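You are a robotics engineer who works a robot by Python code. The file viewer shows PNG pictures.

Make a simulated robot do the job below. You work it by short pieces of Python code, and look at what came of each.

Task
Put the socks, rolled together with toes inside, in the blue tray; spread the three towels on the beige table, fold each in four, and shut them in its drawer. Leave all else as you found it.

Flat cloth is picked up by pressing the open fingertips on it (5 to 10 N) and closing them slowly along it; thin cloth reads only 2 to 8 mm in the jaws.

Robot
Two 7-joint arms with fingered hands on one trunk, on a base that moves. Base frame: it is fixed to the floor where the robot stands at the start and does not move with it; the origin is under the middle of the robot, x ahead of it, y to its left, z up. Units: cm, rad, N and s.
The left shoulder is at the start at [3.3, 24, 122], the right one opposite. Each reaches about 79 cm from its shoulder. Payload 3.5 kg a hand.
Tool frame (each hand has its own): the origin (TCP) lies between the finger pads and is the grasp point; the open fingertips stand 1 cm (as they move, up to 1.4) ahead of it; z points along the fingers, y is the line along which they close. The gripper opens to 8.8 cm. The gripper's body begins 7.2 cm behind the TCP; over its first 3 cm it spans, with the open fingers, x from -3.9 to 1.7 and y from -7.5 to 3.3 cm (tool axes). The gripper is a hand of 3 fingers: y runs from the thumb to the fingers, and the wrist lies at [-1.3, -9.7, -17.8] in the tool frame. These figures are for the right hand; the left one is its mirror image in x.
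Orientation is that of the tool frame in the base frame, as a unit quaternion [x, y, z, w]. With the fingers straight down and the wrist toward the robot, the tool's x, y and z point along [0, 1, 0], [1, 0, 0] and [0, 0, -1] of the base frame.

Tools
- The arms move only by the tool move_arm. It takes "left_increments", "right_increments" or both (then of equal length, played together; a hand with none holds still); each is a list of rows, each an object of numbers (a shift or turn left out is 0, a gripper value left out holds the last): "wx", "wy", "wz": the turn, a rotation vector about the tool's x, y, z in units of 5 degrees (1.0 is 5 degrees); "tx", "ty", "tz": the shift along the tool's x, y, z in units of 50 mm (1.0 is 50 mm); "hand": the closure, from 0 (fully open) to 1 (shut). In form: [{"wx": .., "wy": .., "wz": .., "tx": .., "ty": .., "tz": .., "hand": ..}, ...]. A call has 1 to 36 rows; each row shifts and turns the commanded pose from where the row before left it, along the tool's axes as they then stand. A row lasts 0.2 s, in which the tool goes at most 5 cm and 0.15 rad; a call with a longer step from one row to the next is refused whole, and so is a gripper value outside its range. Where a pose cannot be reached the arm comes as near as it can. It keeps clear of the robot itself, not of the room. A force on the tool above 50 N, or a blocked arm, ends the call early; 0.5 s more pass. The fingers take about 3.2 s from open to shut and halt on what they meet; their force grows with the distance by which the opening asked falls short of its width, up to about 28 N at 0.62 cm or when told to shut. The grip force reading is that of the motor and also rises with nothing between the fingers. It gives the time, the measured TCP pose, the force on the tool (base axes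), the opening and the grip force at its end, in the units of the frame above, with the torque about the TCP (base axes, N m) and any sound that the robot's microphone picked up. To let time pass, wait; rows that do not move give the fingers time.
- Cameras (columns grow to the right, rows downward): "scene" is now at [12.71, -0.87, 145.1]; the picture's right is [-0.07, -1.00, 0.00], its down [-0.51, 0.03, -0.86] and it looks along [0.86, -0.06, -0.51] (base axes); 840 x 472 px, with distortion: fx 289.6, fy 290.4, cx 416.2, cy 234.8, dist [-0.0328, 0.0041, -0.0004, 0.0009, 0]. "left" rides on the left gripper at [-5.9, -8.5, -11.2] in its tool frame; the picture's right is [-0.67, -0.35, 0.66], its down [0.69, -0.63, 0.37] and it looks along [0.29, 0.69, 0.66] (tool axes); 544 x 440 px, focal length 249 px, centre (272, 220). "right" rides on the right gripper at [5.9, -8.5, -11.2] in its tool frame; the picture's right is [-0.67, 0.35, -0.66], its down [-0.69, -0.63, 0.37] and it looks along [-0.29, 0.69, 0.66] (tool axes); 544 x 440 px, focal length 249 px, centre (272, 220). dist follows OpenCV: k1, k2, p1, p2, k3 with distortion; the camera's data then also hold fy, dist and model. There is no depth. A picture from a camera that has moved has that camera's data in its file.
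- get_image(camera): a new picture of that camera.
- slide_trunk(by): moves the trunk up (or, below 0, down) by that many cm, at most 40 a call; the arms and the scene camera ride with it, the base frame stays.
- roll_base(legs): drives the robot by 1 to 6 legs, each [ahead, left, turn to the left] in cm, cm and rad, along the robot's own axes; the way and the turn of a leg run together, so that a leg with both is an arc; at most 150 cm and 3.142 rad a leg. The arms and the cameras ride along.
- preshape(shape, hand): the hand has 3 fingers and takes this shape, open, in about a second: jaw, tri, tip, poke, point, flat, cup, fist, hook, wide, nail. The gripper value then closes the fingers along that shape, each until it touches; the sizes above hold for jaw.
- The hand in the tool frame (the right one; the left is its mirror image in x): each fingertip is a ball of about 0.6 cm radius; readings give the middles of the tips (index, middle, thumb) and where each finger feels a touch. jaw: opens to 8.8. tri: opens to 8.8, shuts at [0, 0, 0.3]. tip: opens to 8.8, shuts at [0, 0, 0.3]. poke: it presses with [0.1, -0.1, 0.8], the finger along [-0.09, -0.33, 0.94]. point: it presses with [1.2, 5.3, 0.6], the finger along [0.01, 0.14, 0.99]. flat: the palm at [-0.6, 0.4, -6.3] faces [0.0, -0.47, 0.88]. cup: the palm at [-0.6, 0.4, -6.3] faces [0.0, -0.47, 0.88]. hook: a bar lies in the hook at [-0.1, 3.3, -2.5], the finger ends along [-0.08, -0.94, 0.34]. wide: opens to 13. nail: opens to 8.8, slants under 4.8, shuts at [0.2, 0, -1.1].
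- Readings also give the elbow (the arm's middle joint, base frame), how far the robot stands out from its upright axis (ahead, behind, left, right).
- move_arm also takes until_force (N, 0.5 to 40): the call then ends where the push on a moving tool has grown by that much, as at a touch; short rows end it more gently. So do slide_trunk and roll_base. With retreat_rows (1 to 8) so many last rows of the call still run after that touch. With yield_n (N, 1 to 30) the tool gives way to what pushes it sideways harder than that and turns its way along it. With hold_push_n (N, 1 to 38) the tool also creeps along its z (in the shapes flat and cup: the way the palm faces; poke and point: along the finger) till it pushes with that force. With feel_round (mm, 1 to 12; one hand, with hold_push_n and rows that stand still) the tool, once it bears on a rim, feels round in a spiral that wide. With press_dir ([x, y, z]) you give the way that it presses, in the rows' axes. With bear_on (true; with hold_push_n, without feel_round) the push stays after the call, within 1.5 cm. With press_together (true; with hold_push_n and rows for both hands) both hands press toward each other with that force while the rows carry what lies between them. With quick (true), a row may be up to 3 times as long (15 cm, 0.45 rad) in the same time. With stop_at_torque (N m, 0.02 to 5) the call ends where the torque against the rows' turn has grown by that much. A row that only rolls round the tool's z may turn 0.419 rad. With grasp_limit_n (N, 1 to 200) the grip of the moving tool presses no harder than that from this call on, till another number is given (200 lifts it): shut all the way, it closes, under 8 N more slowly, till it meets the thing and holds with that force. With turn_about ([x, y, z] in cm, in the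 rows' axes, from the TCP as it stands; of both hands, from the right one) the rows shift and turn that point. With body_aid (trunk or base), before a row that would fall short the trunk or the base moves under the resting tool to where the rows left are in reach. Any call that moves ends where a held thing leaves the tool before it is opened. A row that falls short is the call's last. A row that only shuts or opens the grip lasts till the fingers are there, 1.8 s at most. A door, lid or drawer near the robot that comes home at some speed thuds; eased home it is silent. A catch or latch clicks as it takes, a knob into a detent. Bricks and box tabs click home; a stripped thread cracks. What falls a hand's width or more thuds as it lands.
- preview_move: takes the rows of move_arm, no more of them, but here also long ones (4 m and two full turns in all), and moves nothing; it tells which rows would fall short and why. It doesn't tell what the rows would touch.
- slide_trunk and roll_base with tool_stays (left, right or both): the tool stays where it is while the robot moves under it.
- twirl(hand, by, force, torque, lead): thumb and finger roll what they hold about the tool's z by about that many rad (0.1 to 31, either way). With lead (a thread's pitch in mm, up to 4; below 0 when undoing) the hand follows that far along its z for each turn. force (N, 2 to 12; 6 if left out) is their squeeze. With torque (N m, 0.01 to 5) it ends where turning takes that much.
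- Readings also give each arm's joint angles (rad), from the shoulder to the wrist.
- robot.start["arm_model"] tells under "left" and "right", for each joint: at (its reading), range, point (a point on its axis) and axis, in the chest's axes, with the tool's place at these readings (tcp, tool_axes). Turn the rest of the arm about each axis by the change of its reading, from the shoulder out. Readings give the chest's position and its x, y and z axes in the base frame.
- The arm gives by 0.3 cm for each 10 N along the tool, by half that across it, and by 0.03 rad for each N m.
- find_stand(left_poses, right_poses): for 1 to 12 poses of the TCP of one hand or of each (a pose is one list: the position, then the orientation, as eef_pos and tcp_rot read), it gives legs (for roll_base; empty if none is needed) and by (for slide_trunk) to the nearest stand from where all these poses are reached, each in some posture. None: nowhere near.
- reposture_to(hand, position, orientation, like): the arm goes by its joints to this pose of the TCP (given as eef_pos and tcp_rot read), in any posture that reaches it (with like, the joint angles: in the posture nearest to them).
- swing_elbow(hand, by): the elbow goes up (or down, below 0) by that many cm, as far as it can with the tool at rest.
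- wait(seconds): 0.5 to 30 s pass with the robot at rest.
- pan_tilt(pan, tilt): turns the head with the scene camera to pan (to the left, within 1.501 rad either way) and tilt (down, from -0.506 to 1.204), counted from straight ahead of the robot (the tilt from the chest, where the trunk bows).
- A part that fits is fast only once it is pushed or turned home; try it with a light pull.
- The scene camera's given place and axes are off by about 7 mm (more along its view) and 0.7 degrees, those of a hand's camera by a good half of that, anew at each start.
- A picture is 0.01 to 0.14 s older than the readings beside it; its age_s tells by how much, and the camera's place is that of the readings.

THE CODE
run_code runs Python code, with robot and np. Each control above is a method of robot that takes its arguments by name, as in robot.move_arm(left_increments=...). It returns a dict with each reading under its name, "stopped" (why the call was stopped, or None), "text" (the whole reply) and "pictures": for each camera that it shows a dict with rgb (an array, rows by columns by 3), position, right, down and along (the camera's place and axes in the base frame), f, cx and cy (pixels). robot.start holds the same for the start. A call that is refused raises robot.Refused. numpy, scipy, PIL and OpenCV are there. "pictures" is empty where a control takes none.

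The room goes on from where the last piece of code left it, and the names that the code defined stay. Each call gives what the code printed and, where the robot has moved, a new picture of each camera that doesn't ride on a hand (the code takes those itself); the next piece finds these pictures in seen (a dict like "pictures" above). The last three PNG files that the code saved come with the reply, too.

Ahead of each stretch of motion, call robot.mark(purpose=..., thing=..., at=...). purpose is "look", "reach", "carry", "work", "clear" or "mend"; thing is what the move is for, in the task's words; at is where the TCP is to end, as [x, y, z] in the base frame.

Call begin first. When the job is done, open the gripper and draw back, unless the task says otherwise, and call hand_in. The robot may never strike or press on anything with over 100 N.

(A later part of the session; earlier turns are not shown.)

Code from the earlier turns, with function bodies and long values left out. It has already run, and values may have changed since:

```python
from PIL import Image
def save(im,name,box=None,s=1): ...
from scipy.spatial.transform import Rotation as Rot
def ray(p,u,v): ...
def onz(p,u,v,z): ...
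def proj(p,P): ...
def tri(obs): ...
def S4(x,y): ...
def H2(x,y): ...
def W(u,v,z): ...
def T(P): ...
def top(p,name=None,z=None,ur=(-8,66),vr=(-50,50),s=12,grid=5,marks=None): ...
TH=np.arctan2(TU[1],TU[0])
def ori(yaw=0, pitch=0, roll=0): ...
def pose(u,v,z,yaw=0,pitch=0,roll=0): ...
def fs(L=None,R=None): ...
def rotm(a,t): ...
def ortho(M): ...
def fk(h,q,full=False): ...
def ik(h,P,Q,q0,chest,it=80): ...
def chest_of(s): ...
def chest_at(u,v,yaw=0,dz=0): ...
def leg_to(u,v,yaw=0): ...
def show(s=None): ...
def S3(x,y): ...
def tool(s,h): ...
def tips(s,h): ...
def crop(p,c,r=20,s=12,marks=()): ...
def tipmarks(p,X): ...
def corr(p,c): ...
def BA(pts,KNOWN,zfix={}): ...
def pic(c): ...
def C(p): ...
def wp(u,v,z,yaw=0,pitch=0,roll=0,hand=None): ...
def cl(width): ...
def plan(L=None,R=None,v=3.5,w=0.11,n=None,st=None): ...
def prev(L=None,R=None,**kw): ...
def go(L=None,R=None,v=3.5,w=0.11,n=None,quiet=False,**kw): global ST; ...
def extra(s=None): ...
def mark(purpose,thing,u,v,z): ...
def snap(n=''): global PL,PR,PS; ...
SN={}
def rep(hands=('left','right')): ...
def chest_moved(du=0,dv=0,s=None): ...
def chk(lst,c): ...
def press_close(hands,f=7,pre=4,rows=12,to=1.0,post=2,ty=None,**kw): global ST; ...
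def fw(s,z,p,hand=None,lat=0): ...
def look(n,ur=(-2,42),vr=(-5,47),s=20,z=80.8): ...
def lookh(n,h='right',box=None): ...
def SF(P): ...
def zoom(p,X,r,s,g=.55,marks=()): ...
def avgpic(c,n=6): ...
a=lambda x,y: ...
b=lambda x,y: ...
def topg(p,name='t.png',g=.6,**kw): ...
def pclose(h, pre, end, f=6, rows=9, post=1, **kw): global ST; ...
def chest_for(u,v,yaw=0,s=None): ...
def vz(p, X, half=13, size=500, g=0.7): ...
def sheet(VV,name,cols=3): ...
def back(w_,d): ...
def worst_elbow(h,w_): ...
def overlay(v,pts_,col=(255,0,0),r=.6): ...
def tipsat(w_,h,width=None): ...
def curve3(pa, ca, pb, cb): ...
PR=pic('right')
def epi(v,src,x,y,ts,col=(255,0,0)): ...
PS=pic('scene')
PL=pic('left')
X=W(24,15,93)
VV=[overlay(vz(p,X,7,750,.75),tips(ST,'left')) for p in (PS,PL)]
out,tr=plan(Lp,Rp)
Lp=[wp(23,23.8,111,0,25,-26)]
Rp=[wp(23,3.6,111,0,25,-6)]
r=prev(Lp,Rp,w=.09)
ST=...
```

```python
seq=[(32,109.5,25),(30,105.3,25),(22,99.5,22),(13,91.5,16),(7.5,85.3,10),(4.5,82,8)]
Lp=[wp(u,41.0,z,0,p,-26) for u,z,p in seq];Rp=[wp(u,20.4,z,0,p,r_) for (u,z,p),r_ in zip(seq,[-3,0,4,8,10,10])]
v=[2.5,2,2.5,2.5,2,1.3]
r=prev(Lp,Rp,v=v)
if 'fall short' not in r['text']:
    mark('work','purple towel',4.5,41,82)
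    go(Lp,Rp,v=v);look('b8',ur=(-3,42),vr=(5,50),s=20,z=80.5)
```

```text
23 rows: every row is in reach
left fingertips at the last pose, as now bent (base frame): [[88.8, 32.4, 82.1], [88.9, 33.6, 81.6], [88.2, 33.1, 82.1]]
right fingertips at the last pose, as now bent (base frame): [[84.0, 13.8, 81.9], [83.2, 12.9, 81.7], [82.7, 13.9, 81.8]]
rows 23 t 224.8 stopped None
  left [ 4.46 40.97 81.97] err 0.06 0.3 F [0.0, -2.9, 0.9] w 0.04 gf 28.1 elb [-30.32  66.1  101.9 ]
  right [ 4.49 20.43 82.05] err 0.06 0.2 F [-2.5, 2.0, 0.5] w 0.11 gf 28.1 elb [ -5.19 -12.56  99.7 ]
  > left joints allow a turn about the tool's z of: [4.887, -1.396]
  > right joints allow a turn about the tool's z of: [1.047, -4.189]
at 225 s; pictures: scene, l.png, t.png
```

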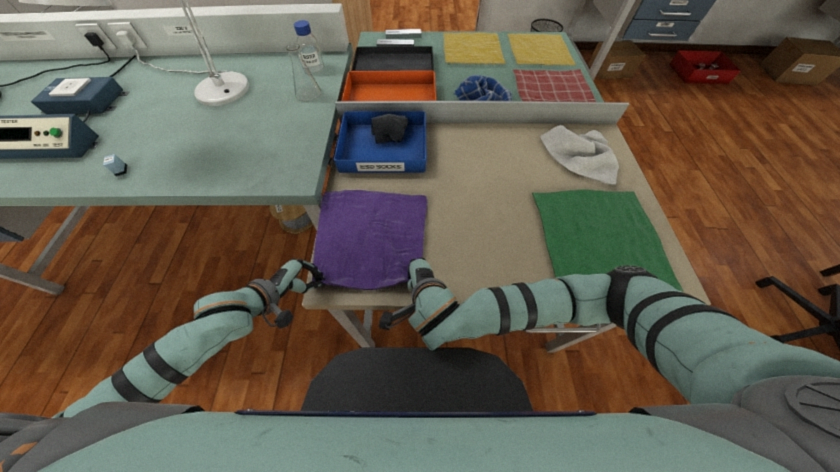

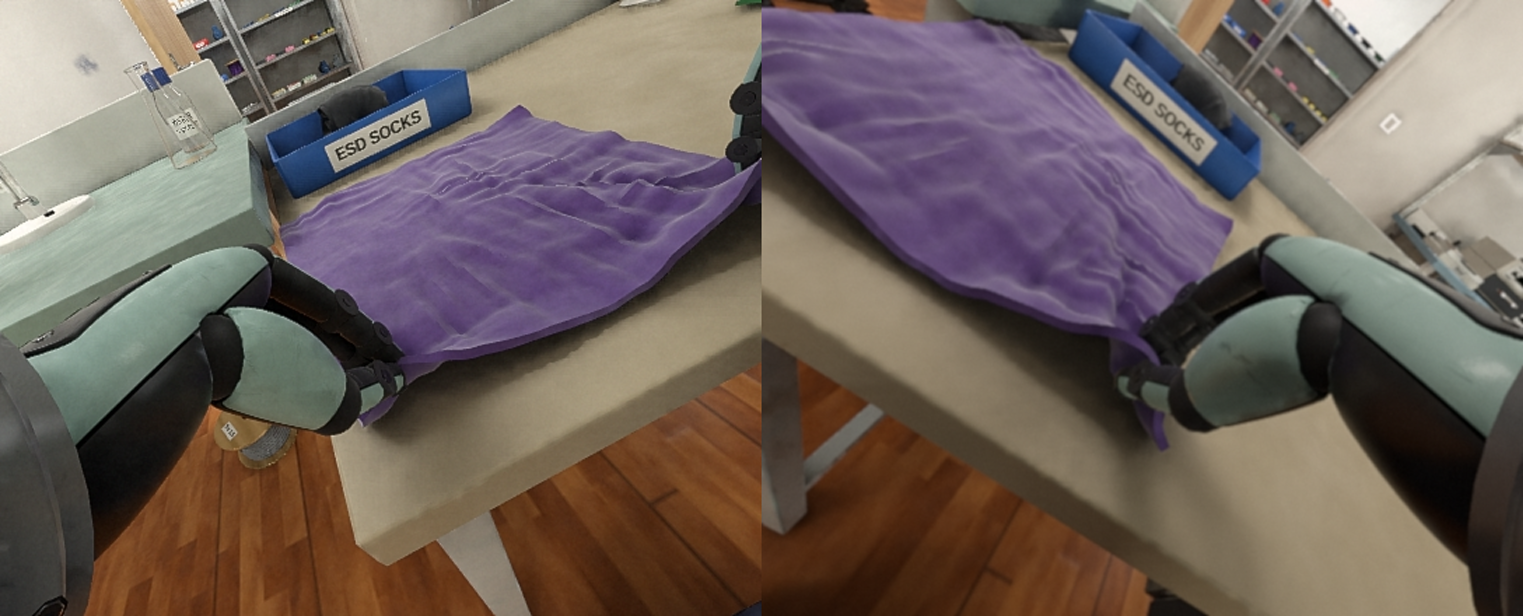

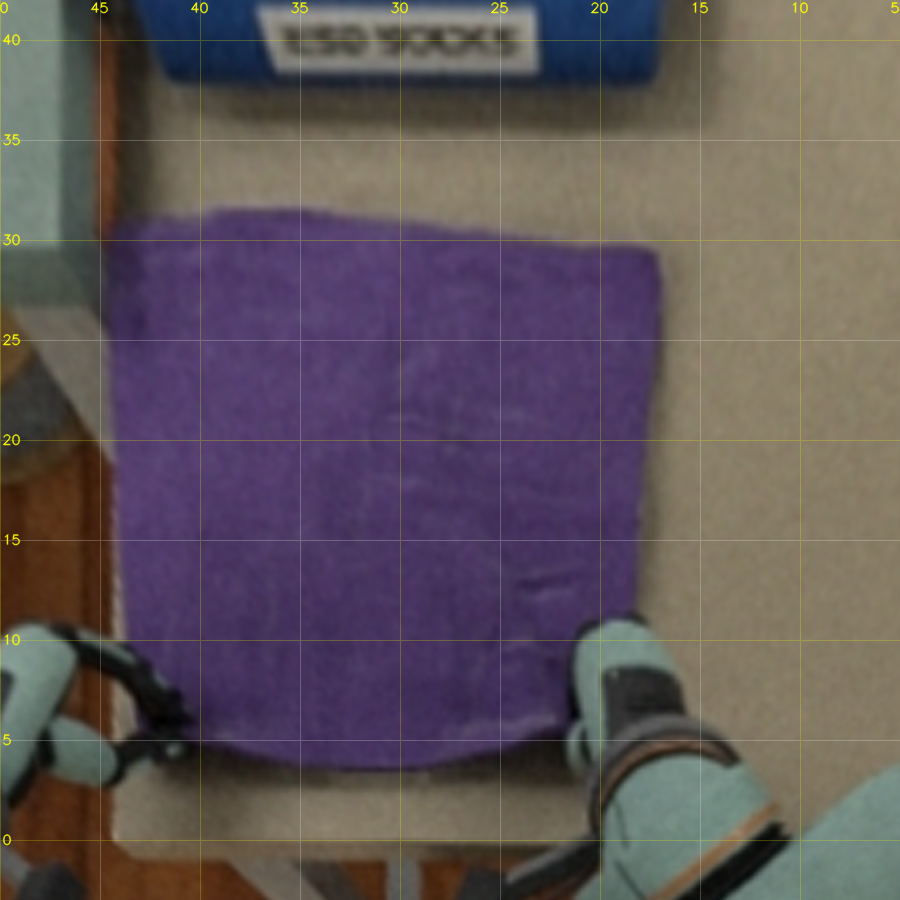

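```python
mark('clear','purple towel',8,38,92)
Lp=[wp(4.2,41.2,81.7,0,8,-26),wp(2.6,41.2,81.9,0,8,-26,hand=cl(3.5)),wp(3.2,41.2,85,0,8,-24),wp(10,36,94,0,10,-18)]
Rp=[wp(4.2,19.6,81.7,0,8,10),wp(2.6,19.6,81.9,0,8,10,hand=cl(3.5)),wp(3.2,19.4,85,0,8,10),wp(14,4,95,0,10,10)]
n=[2,6,2,6]
r=prev(Lp,Rp,n=n)
if 'fall short' not in r['text']:
    go(Lp,Rp,n=n);look('b9',ur=(-3,62),vr=(-47,48),s=13,z=80.5)
```

```text
19 rows: every row is in reach
left fingertips at the last pose, as now bent (base frame): [[92.8, 26.2, 94.1], [92.9, 27.4, 93.7], [92.2, 26.9, 94.1]]
right fingertips at the last pose, as now bent (base frame): [[89.0, -4.6, 94.8], [88.2, -5.5, 94.6], [87.7, -4.5, 94.6]]
rows 19 t 229.8 stopped None
  left [ 9.9  35.88 94.13] err 0.2 0.2 F [0.0, 1.7, -2.0] w 3.42 gf 0.1 elb [-19.89  63.54  99.5 ]
  right [14.02  3.98 94.96] err 0.05 0.4 F [-3.9, 2.2, -0.3] w 3.27 gf 0.1 elb [ -6.35 -27.8  114.4 ]
  > left joints allow a turn about the tool's z of: [0.873, -1.047]
  > right joints allow a turn about the tool's z of: [0.698, -1.047]
at 230 s; pictures: scene, l.png, t.png
```

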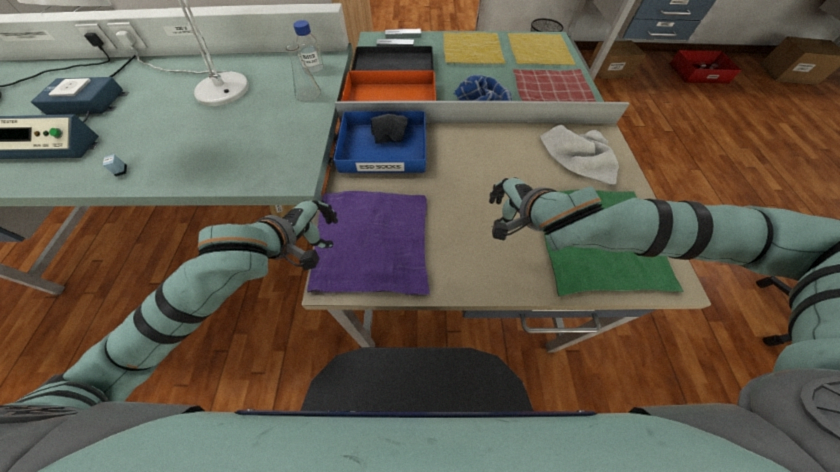

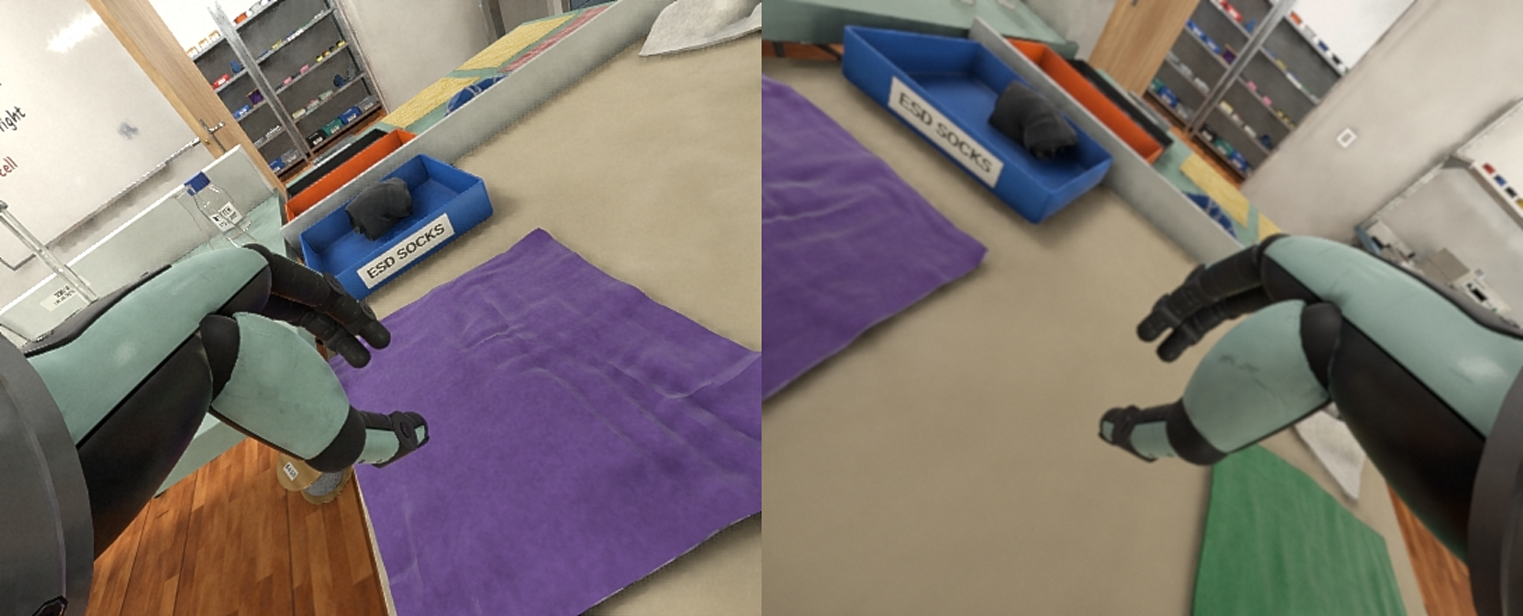

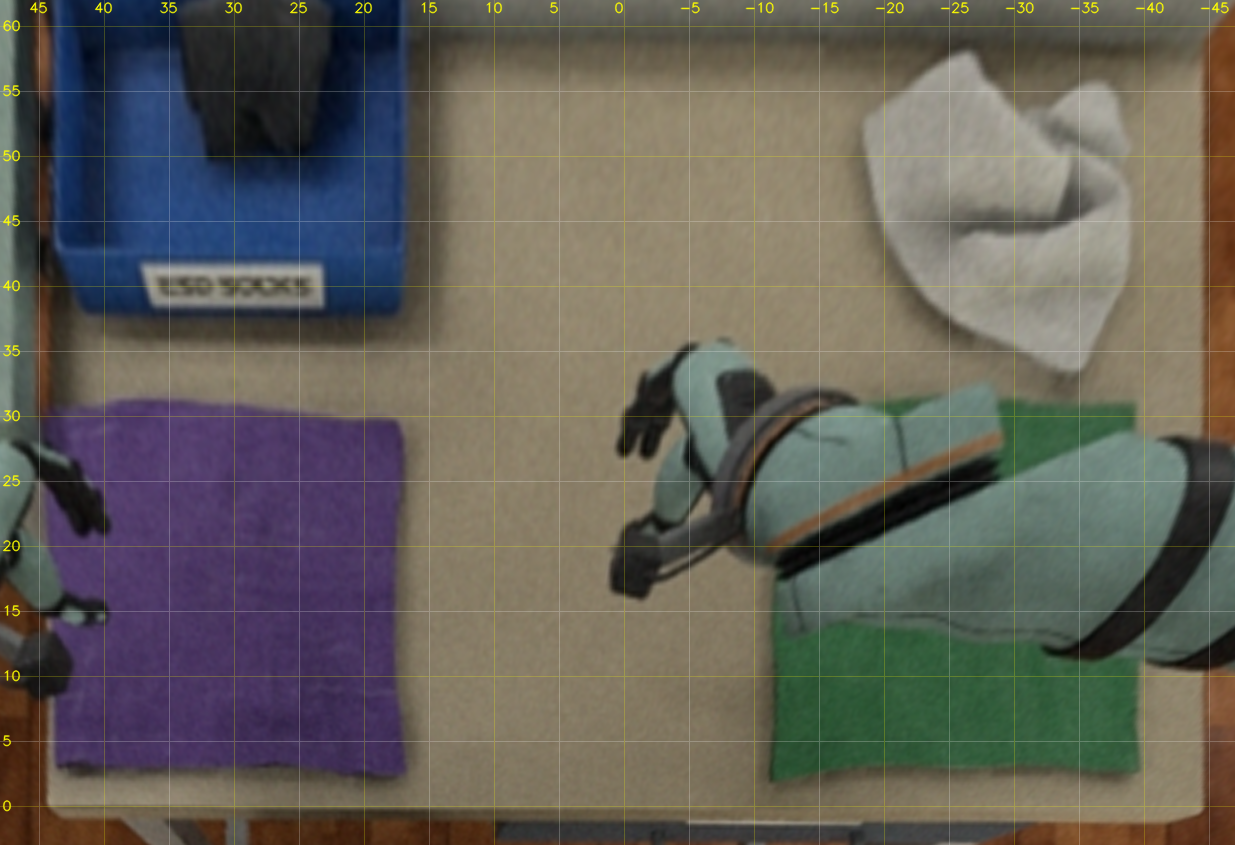

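```python
def chest_model(u,v,yaw,down):
    x=-0.94+0.362*down;t=0.069+0.0108*down;z=122.12-1.025*down
    Rz=Rot.from_euler('z',TH+np.radians(yaw)).as_matrix()
    return W(u,v,0)+Rz@np.array([x,0,z]),Rz@Rot.from_euler('y',t).as_matrix()
L_=[('left',(51.2,-20.8,81.2,-60,2,0)),('left',(51.2,-20.8,81.2,-60,2,15)),('right',(36.2,-33.8,81.2,-20,2,0))]
for st in[(-27,-24,-20,14),(-27,-24,-25,14),(-27,-24,-20,18),(-27,-20,-25,18)]:
    print(st);chk(L_,chest_model(*st))
print(fs([pose(51.2,-20.8,81.2,-60,2,0)],[pose(36.2,-33.8,81.2,-20,2,0)])['text'])
Pw=SN['b0'][2]
a=top(Pw,z=80.5,ur=(28,60),vr=(-44,-14),s=24,grid=2);b=top(SN['b0'][0],z=80.5,ur=(28,60),vr=(-44,-14),s=24,grid=2)
Image.fromarray(np.hstack([a,b])).save('t.png')
```

```text
(-27, -24, -20, 14)
left (51.2, -20.8, 81.2, -60, 2, 0) [ 1.24  0.59 -0.12  0.62  1.44 -1.42 -0.43] ok 0.0 elb [19.12 -4.94 97.93]
left (51.2, -20.8, 81.2, -60, 2, 15) [ 1.07  0.59 -0.15  1.    1.19 -1.33 -0.32] ok 0.0 elb [17.03 -2.61 93.44]
right (36.2, -33.8, 81.2, -20, 2, 0) [ 1.45 -0.02 -0.87  0.9   0.81 -1.6   1.57] ok 0.0 elb [  2.81 -48.27  97.47]
(-27, -24, -25, 14)
left (51.2, -20.8, 81.2, -60, 2, 0) [ 1.08  0.7  -0.07  0.83  1.49 -1.48 -0.32] ok 0.0 elb [19.58 -3.66 95.52]
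left (51.2, -20.8, 81.2, -60, 2, 15) [ 0.94  0.7  -0.09  1.14  1.23 -1.37 -0.25] ok 0.0 elb [17.66 -1.72 92.32]
right (36.2, -33.8, 81.2, -20, 2, 0) [ 1.56 -0.17 -0.89  0.66  0.79 -1.44  1.47] ok 0.0 elb [  1.16 -45.72  99.73]
(-27, -24, -20, 18)
left (51.2, -20.8, 81.2, -60, 2, 0) [ 1.23  0.66 -0.11  0.86  1.5  -1.57 -0.22] ok 0.0 elb [20.16 -3.12 92.98]
left (51.2, -20.8, 81.2, -60, 2, 15) [ 1.1   0.66 -0.14  1.16  1.26 -1.47 -0.17] ok 0.0 elb [18.54 -1.41 89.79]
right (36.2, -33.8, 81.2, -20, 2, 0) [ 1.52  0.03 -0.85  1.06  0.92 -1.79  1.66] ok 0.0 elb [  4.59 -50.02  94.12]
(-27, -20, -25, 18)
left (51.2, -20.8, 81.2, -60, 2, 0) [ 1.15  0.71 -0.09  0.97  1.49 -1.58 -0.12] ok 0.0 elb [21.23 -0.88 91.8 ]
left (51.2, -20.8, 81.2, -60, 2, 15) [ 1.04  0.71 -0.13  1.24  1.24 -1.48 -0.08] ok 0.0 elb [19.85  0.6  89.26]
right (36.2, -33.8, 81.2, -20, 2, 0) [ 1.55  0.   -0.85  0.97  0.91 -1.67  1.54] ok 0.0 elb [  2.58 -47.57  94.98]
legs: [[7.5, -45.0, 0.0], [0.0, 0.0, -0.262]]
by: -20.0
at 230 s; pictures: scene, t.png
```

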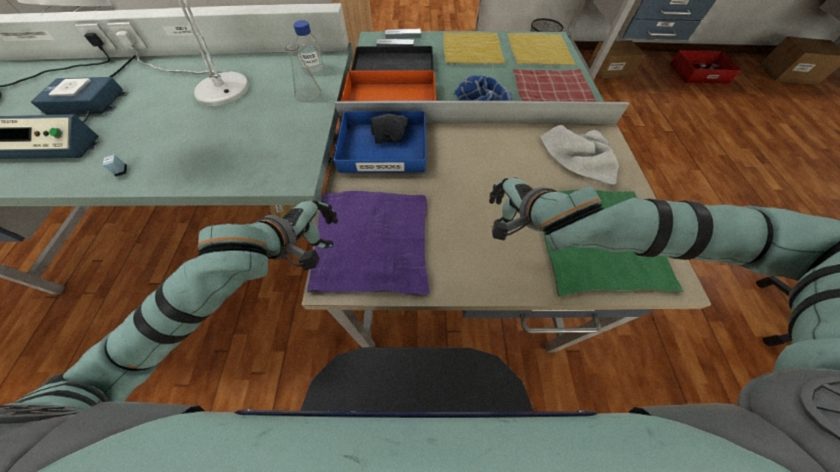

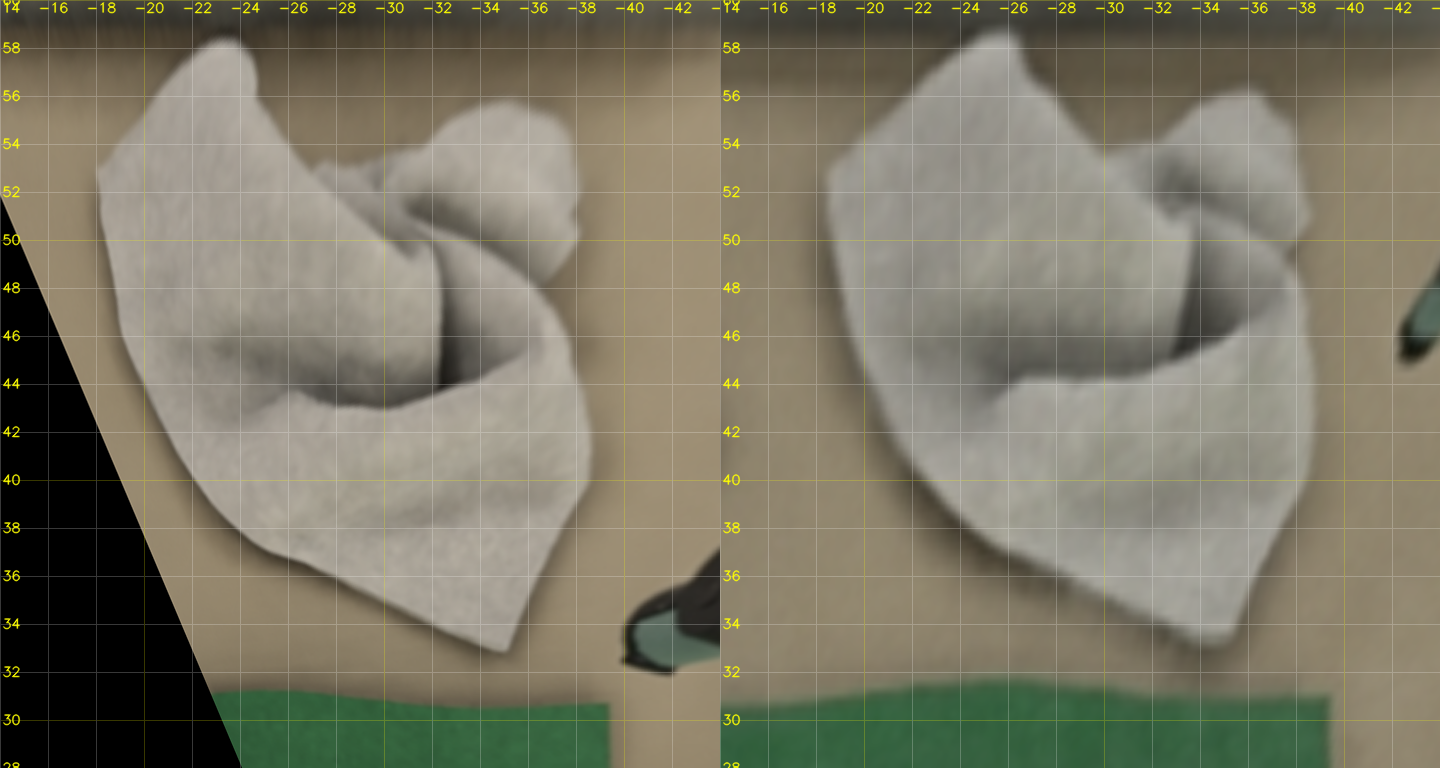

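```python
chk(L_,chest_model(-29,-24,-21,16))
mark('reach','white towel',51.2,-20.8,88)
# hands relative to the body as they will be needed after the drive
Lp=[wp(27,46,106,-38,4,0,hand=cl(2.7))];Rp=[wp(27,26-14,106,0,4,8,hand=cl(2.7))]
r=prev(Lp,Rp)
if 'fall short' not in r['text']:
    go(Lp,Rp)
    ST=robot.roll_base(legs=[leg_to(-29,-24,-21)]);show();extra()
```

```text
left (51.2, -20.8, 81.2, -60, 2, 0) [ 1.34  0.63 -0.11  0.52  1.45 -1.44 -0.47] ok 0.0 elb [18.86 -6.11 98.11]
left (51.2, -20.8, 81.2, -60, 2, 15) [ 1.13  0.63 -0.13  0.96  1.22 -1.36 -0.33] ok 0.0 elb [16.85 -3.33 92.87]
right (36.2, -33.8, 81.2, -20, 2, 0) [ 1.57 -0.07 -0.86  0.75  0.84 -1.54  1.51] ok 0.0 elb [  1.84 -46.89  97.91]
7 rows: every row is in reach
left fingertips at the last pose, as now bent (base frame): [[112.5, 30.3, 105.9], [113.7, 31.1, 105.9], [110.0, 34.3, 105.6]]
right fingertips at the last pose, as now bent (base frame): [[105.1, -0.6, 105.9], [104.6, -2.0, 105.7], [100.3, 0.0, 105.4]]
rows 7 t 232.3 stopped None
  left [ 26.93  46.29 105.91] err 0.31 0.4 F [-0.6, 0.2, -1.0] w 2.93 gf 0.0 elb [ -5.68  66.14 114.  ]
  right [ 27.03  12.16 105.9 ] err 0.19 0.4 F [-1.3, 0.4, 0.8] w 2.62 gf 0.0 elb [  3.62 -17.54 120.1 ]
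  > left joints allow a turn about the tool's z of: [1.571, -1.92]
  > right joints allow a turn about the tool's z of: [1.571, -2.618]
t 235.4 stopped None
left T [ 32.54 -18.06 105.97] F [-0.7, 0.6, -1.3] w 2.93 gf 0.0 q [0.843, 1.058, -0.426, 1.667, 1.752, -1.429, 0.316] elb [  9.06  12.12 114.1 ]
right T [ 20.58 -50.04 105.8 ] F [-0.4, 0.4, 0.6] w 2.62 gf 0.1 q [1.346, 0.813, -1.079, 1.798, 1.311, -1.58, 1.785] elb [-11.77 -69.36 120.  ]
base [-28.53 -23.27] -20.7 out [60.0, 26.0, 54.0, 43.0] chest [-29.23 -23.29 121.69] [0.8081, -0.5842, -0.0745]
at 235 s; pictures: scene
```

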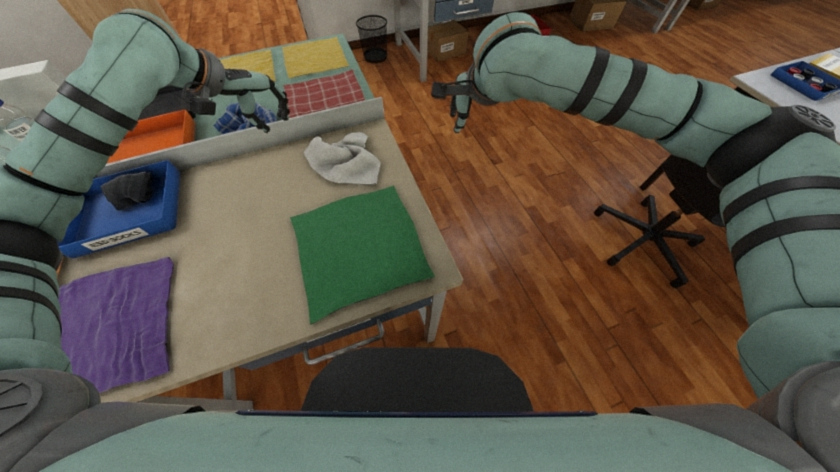

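```python
ST=robot.slide_trunk(by=-15.5);show();extra()
GL=wp(51.5,-21,81.7,-66,2,6);GR=wp(36.0,-34.5,81.7,-24,3,0)
up=lambda w_,d:(w_[0]+[0,0,d],w_[1],w_[2])
Lp=[up(GL,5.5)];Rp=[up(GR,5.5)]
r=prev(Lp+[up(GL,-.7)],Rp+[up(GR,-.7)])
if 'fall short' not in r['text']:
    go(Lp,Rp);snap('c0');save(np.hstack([PL['rgb'],PR['rgb']]),'l.png',s=1.4)
    mk=[T(x) for x in tipsat(GL,'left')]+[T(x) for x in tipsat(GR,'right')]
    Image.fromarray(np.hstack([top(p,z=80.5,ur=(28,60),vr=(-42,-14),s=18,grid=2,marks=mk) for p in (PS,PL,PR)])).save('t.png')
```

```text
t 237.9 stopped None
left T [ 32.38 -17.9   90.73] F [-0.8, -1.2, -0.4] w 2.93 gf 0.0 q [0.96, 1.41, -0.489, 1.937, 1.833, -1.21, 0.407] elb [ 11.61  15.71 103.  ]
right T [ 20.51 -49.85  90.56] F [-1.3, 1.1, 2.1] w 2.62 gf 0.1 q [1.487, 0.92, -0.986, 2.053, 1.412, -1.808, 1.991] elb [ -7.58 -72.58 102.6 ]
base [-28.53 -23.27] -20.7 out [60.0, 26.0, 58.0, 45.0] chest [-23.87 -25.18 105.28] [0.7815, -0.5651, -0.2644]
11 rows: every row is in reach
left fingertips at the last pose, as now bent (base frame): [[117.5, -41.1, 80.5], [119.0, -41.0, 80.6], [117.4, -37.1, 80.5]]
right fingertips at the last pose, as now bent (base frame): [[101.0, -48.9, 80.6], [100.1, -49.9, 80.7], [97.6, -46.7, 80.6]]
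rows 7 t 240.6 stopped None
  left [ 51.62 -21.15  86.89] err 0.37 0.2 F [-1.2, -0.8, 1.0] w 2.93 gf 0.0 elb [ 19.64  -2.11 101.1 ]
  right [ 36.05 -34.57  87.04] err 0.18 0.1 F [-1.3, 1.0, -0.6] w 2.62 gf 0.1 elb [  3.55 -50.19 103.2 ]
  > left joints allow a turn about the tool's z of: [0.175, -2.094]
  > right joints allow a turn about the tool's z of: [0.349, -1.396]
at 241 s; pictures: scene, l.png, t.png
```

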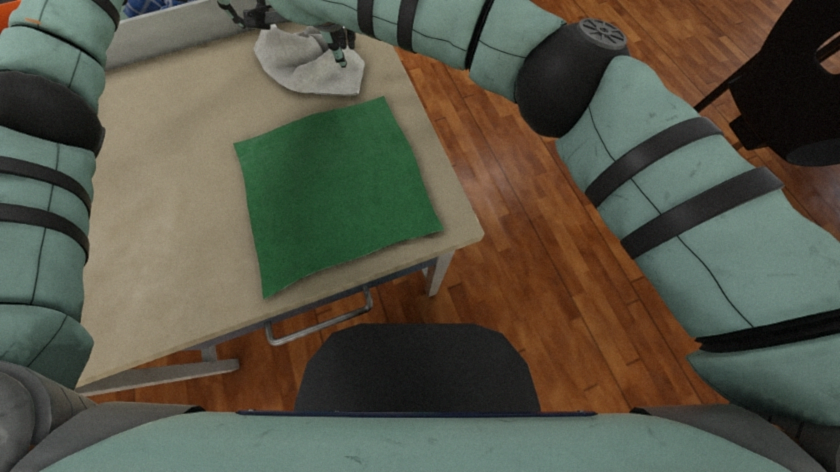

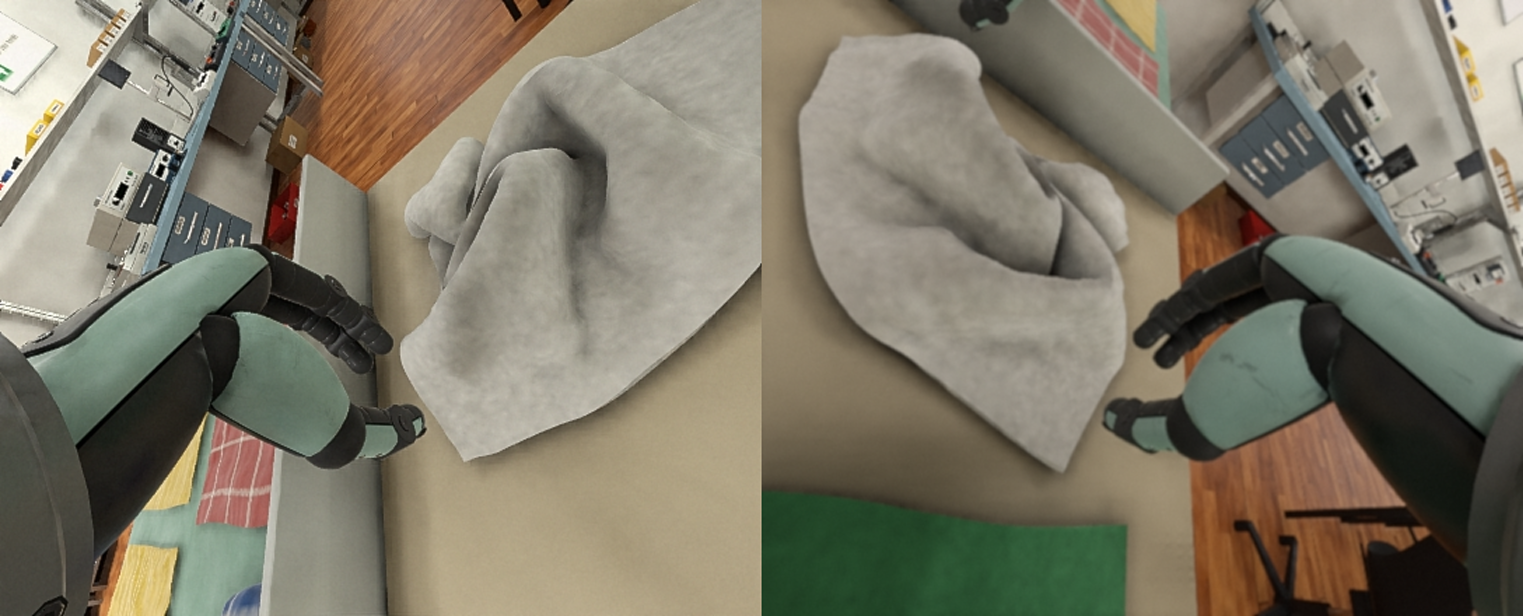

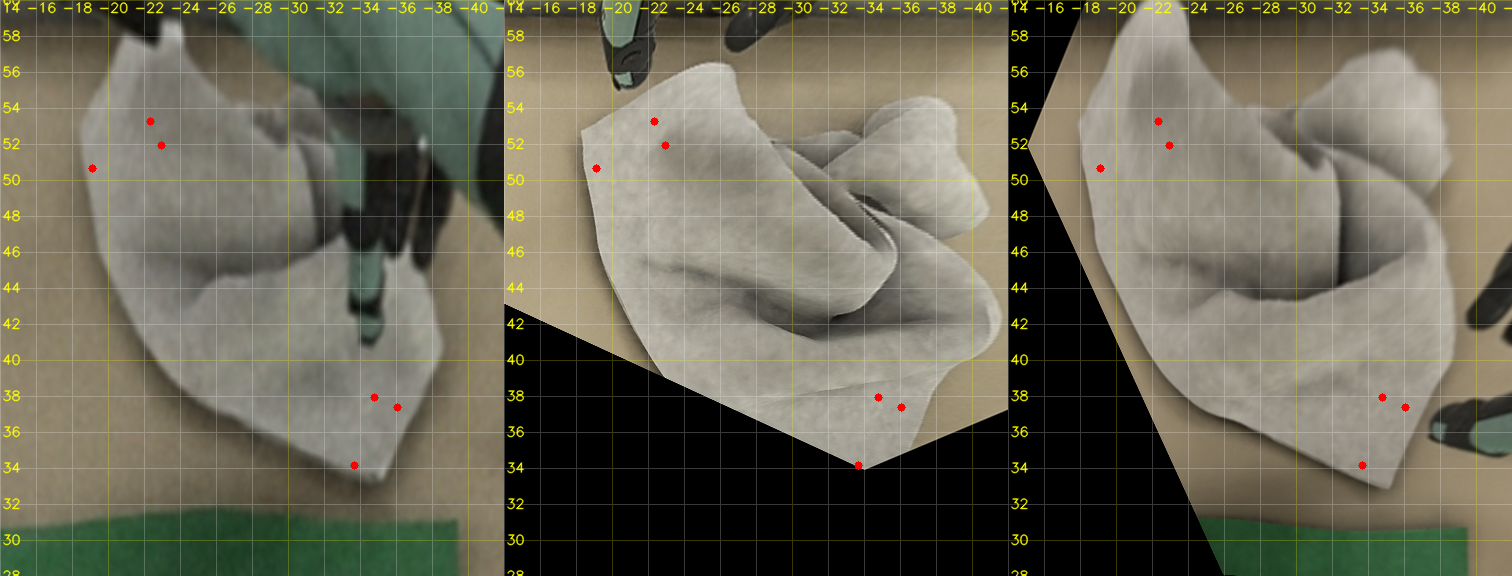

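```python
GL=wp(51.4,-21.2,81.7,-68,2,5);GR=wp(36.2,-34.5,81.7,-24,3,0)
go([up(GL,1.8),GL],[up(GR,1.8),GR],v=[2,1.2],quiet=True)
press_close(['left','right'],7,pre=4,rows=7,post=1)
snap('c1');save(np.hstack([PL['rgb'],PR['rgb']]),'l.png',s=1.4)
```

```text
t 247.1 stopped None
  left [ 51.52 -21.23  81.09] F [-0.4, -0.7, 8.9] w 0.49 gf 27.8 tips [[-0.47, 0.9, 0.24], [1.01, 0.42, 0.08], [-0.19, -0.42, 0.09]]
  right [ 36.17 -34.37  81.15] F [-0.8, 1.5, 7.1] w 0.49 gf 28.0 tips [[0.49, 0.91, 0.3], [-0.9, 0.65, 0.2], [0.02, -0.44, 0.08]]
  > left joints allow a turn about the tool's z of: [0.0, -2.094]
  > right joints allow a turn about the tool's z of: [0.349, -1.396]
at 247 s; pictures: scene, l.png
```

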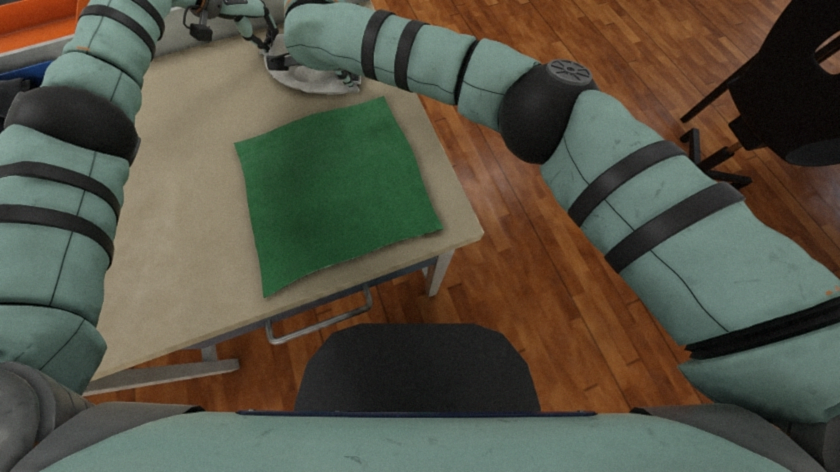

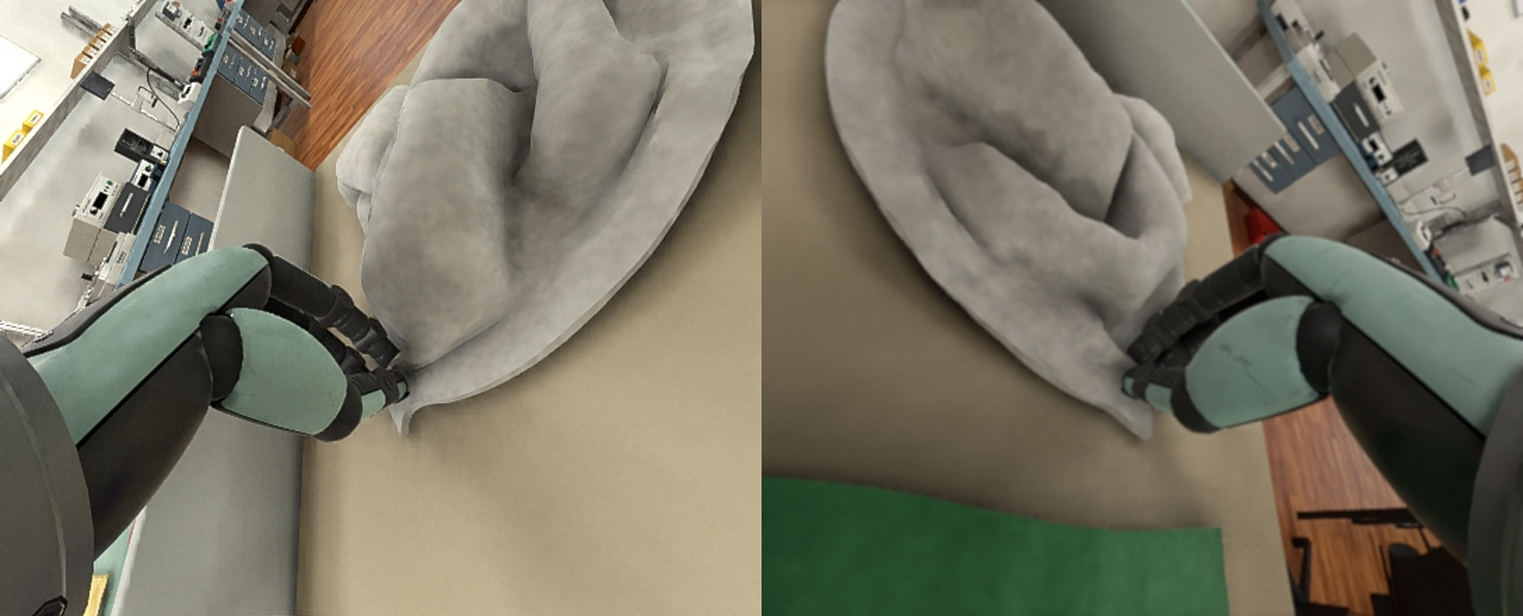

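```python
mark('work','white towel',43,-17,112)
Lp=[wp(50.5,-20,86,-58,7,2),wp(43.5,-17.3,97.5,-21,25,-12)];Rp=[wp(36.2,-35.3,86,-23,8,3),wp(35.3,-39,97.5,-21,25,12)]
out,tr=plan(Lp,Rp,v=2);print(np.linalg.norm(tr['left'][0]-tr['right'][0],axis=1))
r=prev(Lp,Rp,v=2)
if 'fall short' not in r['text']:
    go(Lp,Rp,v=2)
    ST=robot.slide_trunk(by=14);show();extra()
    snap('c2');save(np.hstack([PL['rgb'],PR['rgb']]),'l.png',s=1.4);sheet([vz(PS,W(39,-28,98),22,750)],'z.png',1)
```

```text
[20.2  20.32 20.64 20.93 21.21 21.5  21.81 22.15 22.55 23.02 23.2 ]
10 rows: every row is in reach
left fingertips at the last pose, as now bent (base frame): [[111.3, -34.3, 97.2], [111.8, -32.8, 96.9], [110.4, -33.3, 96.8]]
right fingertips at the last pose, as now bent (base frame): [[98.4, -52.4, 97.4], [97.4, -53.4, 97.1], [97.1, -52.1, 96.9]]
rows 10 t 250.3 stopped None
  left [ 43.45 -17.29  96.98] err 0.52 0.2 F [-0.4, -1.3, -2.8] w 0.27 gf 28.2 elb [ 12.33  14.56 101.1 ]
  right [ 35.35 -39.13  97.14] err 0.39 0.3 F [-1.1, 2.9, 0.8] w 0.15 gf 27.8 elb [  1.33 -60.74 103.9 ]
  > left joints allow a turn about the tool's z of: [4.712, -1.396]
  > right joints allow a turn about the tool's z of: [1.222, -1.047]
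t 252.7 stopped None
left T [ 43.64 -17.27 110.8 ] F [-0.7, 1.3, -3.0] w 0.27 gf 28.3 q [0.932, 1.114, -0.513, 1.571, 1.197, -0.969, 0.892] elb [  9.98  12.16 114.8 ]
right T [ 35.45 -39.1  110.93] F [-2.7, 1.5, 2.9] w 0.15 gf 27.9 q [1.276, 0.075, -0.541, 1.243, 0.482, -1.482, 1.379] elb [ -3.92 -51.69 110.5 ]
base [-28.54 -23.27] -20.7 out [69.0, 26.0, 55.0, 31.0] chest [-28.71 -23.21 120.17] [0.8072, -0.5837, -0.0884]
at 253 s; pictures: scene, l.png, z.png
```

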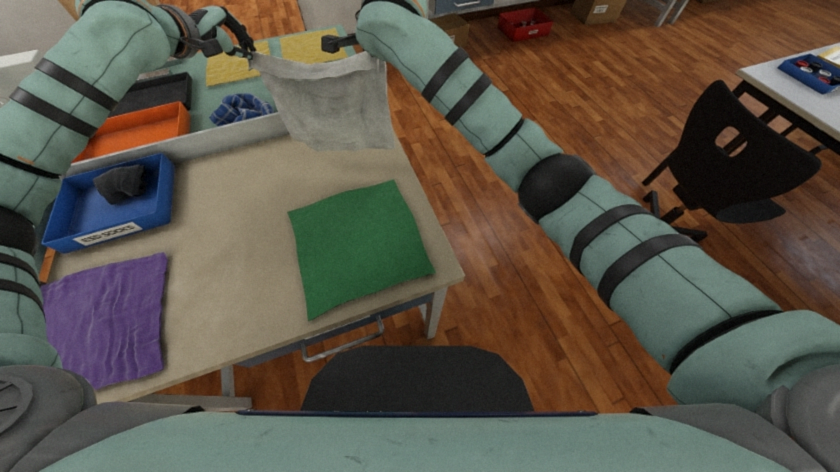

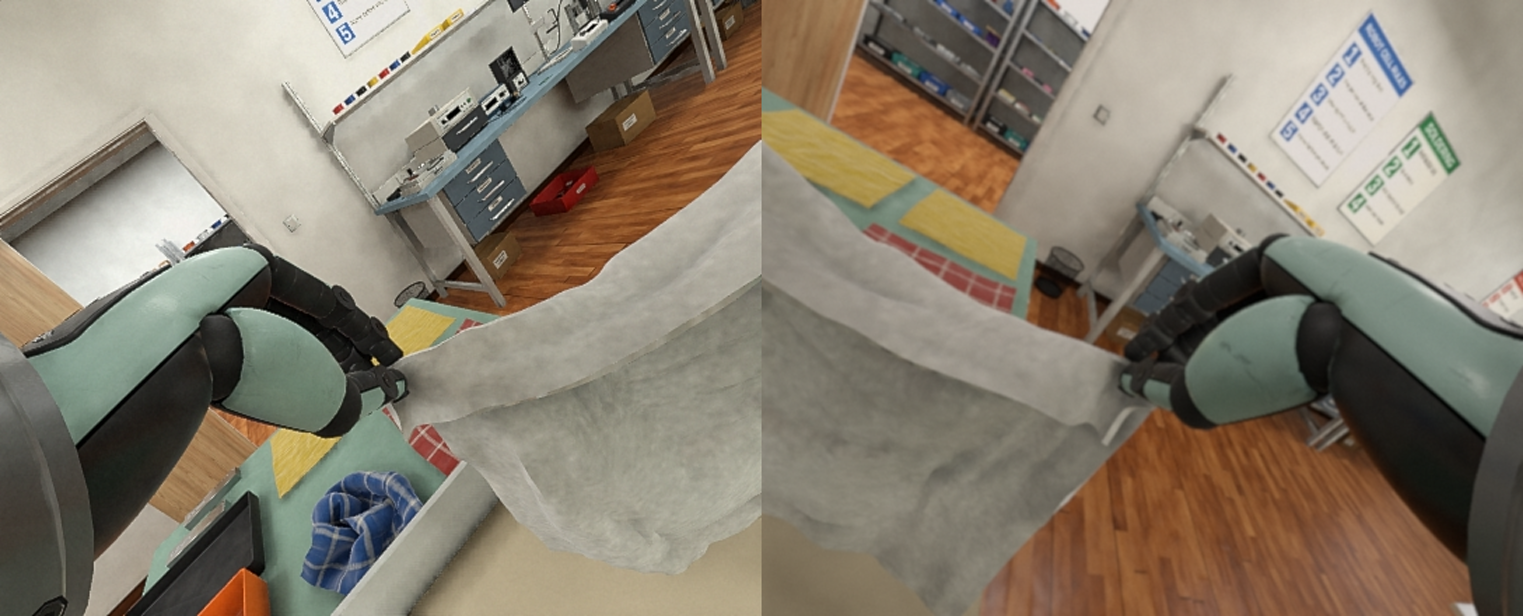

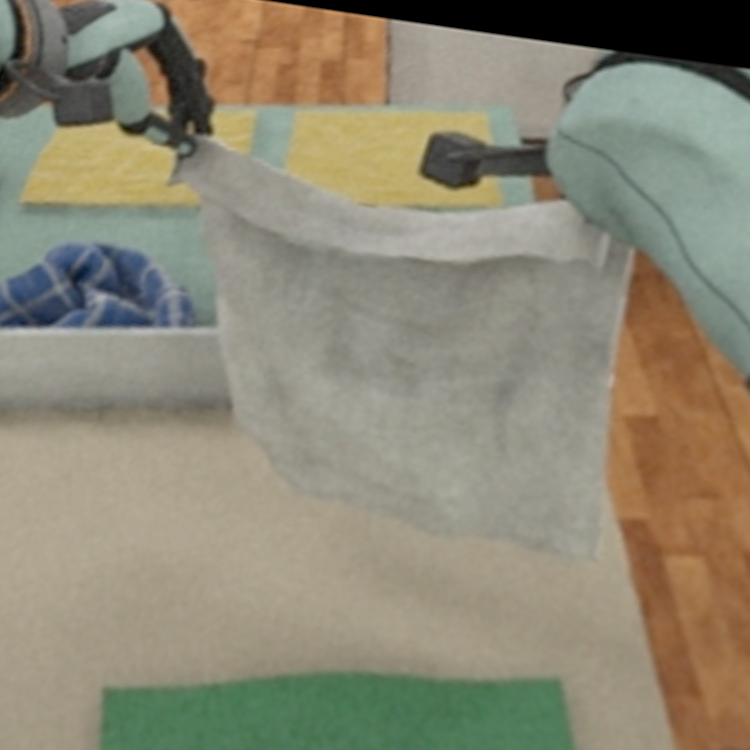

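```python
def rel(a,l,z,yaw=0,pitch=0,roll=0,hand=None):
    x,y,h=ST['robot x, y, heading'];t=T([x+a*np.cos(h)-l*np.sin(h),y+a*np.sin(h)+l*np.cos(h),z])
    return wp(*t,yaw+np.degrees(h-TH),pitch,roll,hand)
mark('carry','white towel',33,15,111)
Lp=[rel(62,12.2,111,0,25,-14)];Rp=[rel(62,-12.2,111,0,25,14)]
r=prev(Lp,Rp,v=2.2)
if 'fall short' not in r['text']:
    go(Lp,Rp,v=2.2)
    ST=robot.roll_base(legs=[leg_to(-28.8,3,0)]);show();extra();ST=robot.wait(seconds=1)
    snap('c3');save(np.hstack([PL['rgb'],PR['rgb']]),'l.png',s=1.4);sheet([vz(PS,W(33,3,98),22,750)],'z.png',1)
```

```text
10 rows: every row is in reach
left fingertips at the last pose, as now bent (base frame): [[97.3, -47.7, 111.5], [97.8, -46.3, 111.0], [96.5, -46.6, 111.0]]
right fingertips at the last pose, as now bent (base frame): [[83.9, -66.4, 111.4], [82.8, -67.4, 111.1], [82.6, -66.1, 111.0]]
rows 10 t 256.0 stopped None
  left [ 33.58 -33.78 111.13] err 0.23 0.3 F [-1.2, 0.0, -1.0] w 0.27 gf 28.3 elb [ 12.98   2.61 111.9 ]
  right [ 24.96 -56.65 111.21] err 0.27 0.3 F [-1.9, 1.4, 1.7] w 0.15 gf 27.7 elb [-13.55 -66.63 106.6 ]
  > left joints allow a turn about the tool's z of: [4.887, -1.396]
  > right joints allow a turn about the tool's z of: [1.92, -4.887]
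t 258.6 stopped None
left T [ 32.83  15.86 111.15] F [-1.1, -1.1, -2.0] w 0.27 gf 28.2 q [1.075, 0.792, -0.637, 1.81, 0.925, -1.401, 1.452] elb [  0.44  42.42 111.9 ]
right T [ 33.05  -8.55 111.22] F [-1.2, 0.3, 3.0] w 0.11 gf 28.1 q [0.958, 0.578, -0.389, 1.803, 0.869, -1.553, 1.276] elb [  0.84 -31.76 106.5 ]
base [-29.07   2.81] 0.7 out [65.0, 26.0, 47.0, 42.0] chest [-29.12   3.04 120.09] [0.9637, -0.2518, -0.0883]
at 260 s; pictures: scene, l.png, z.png
```

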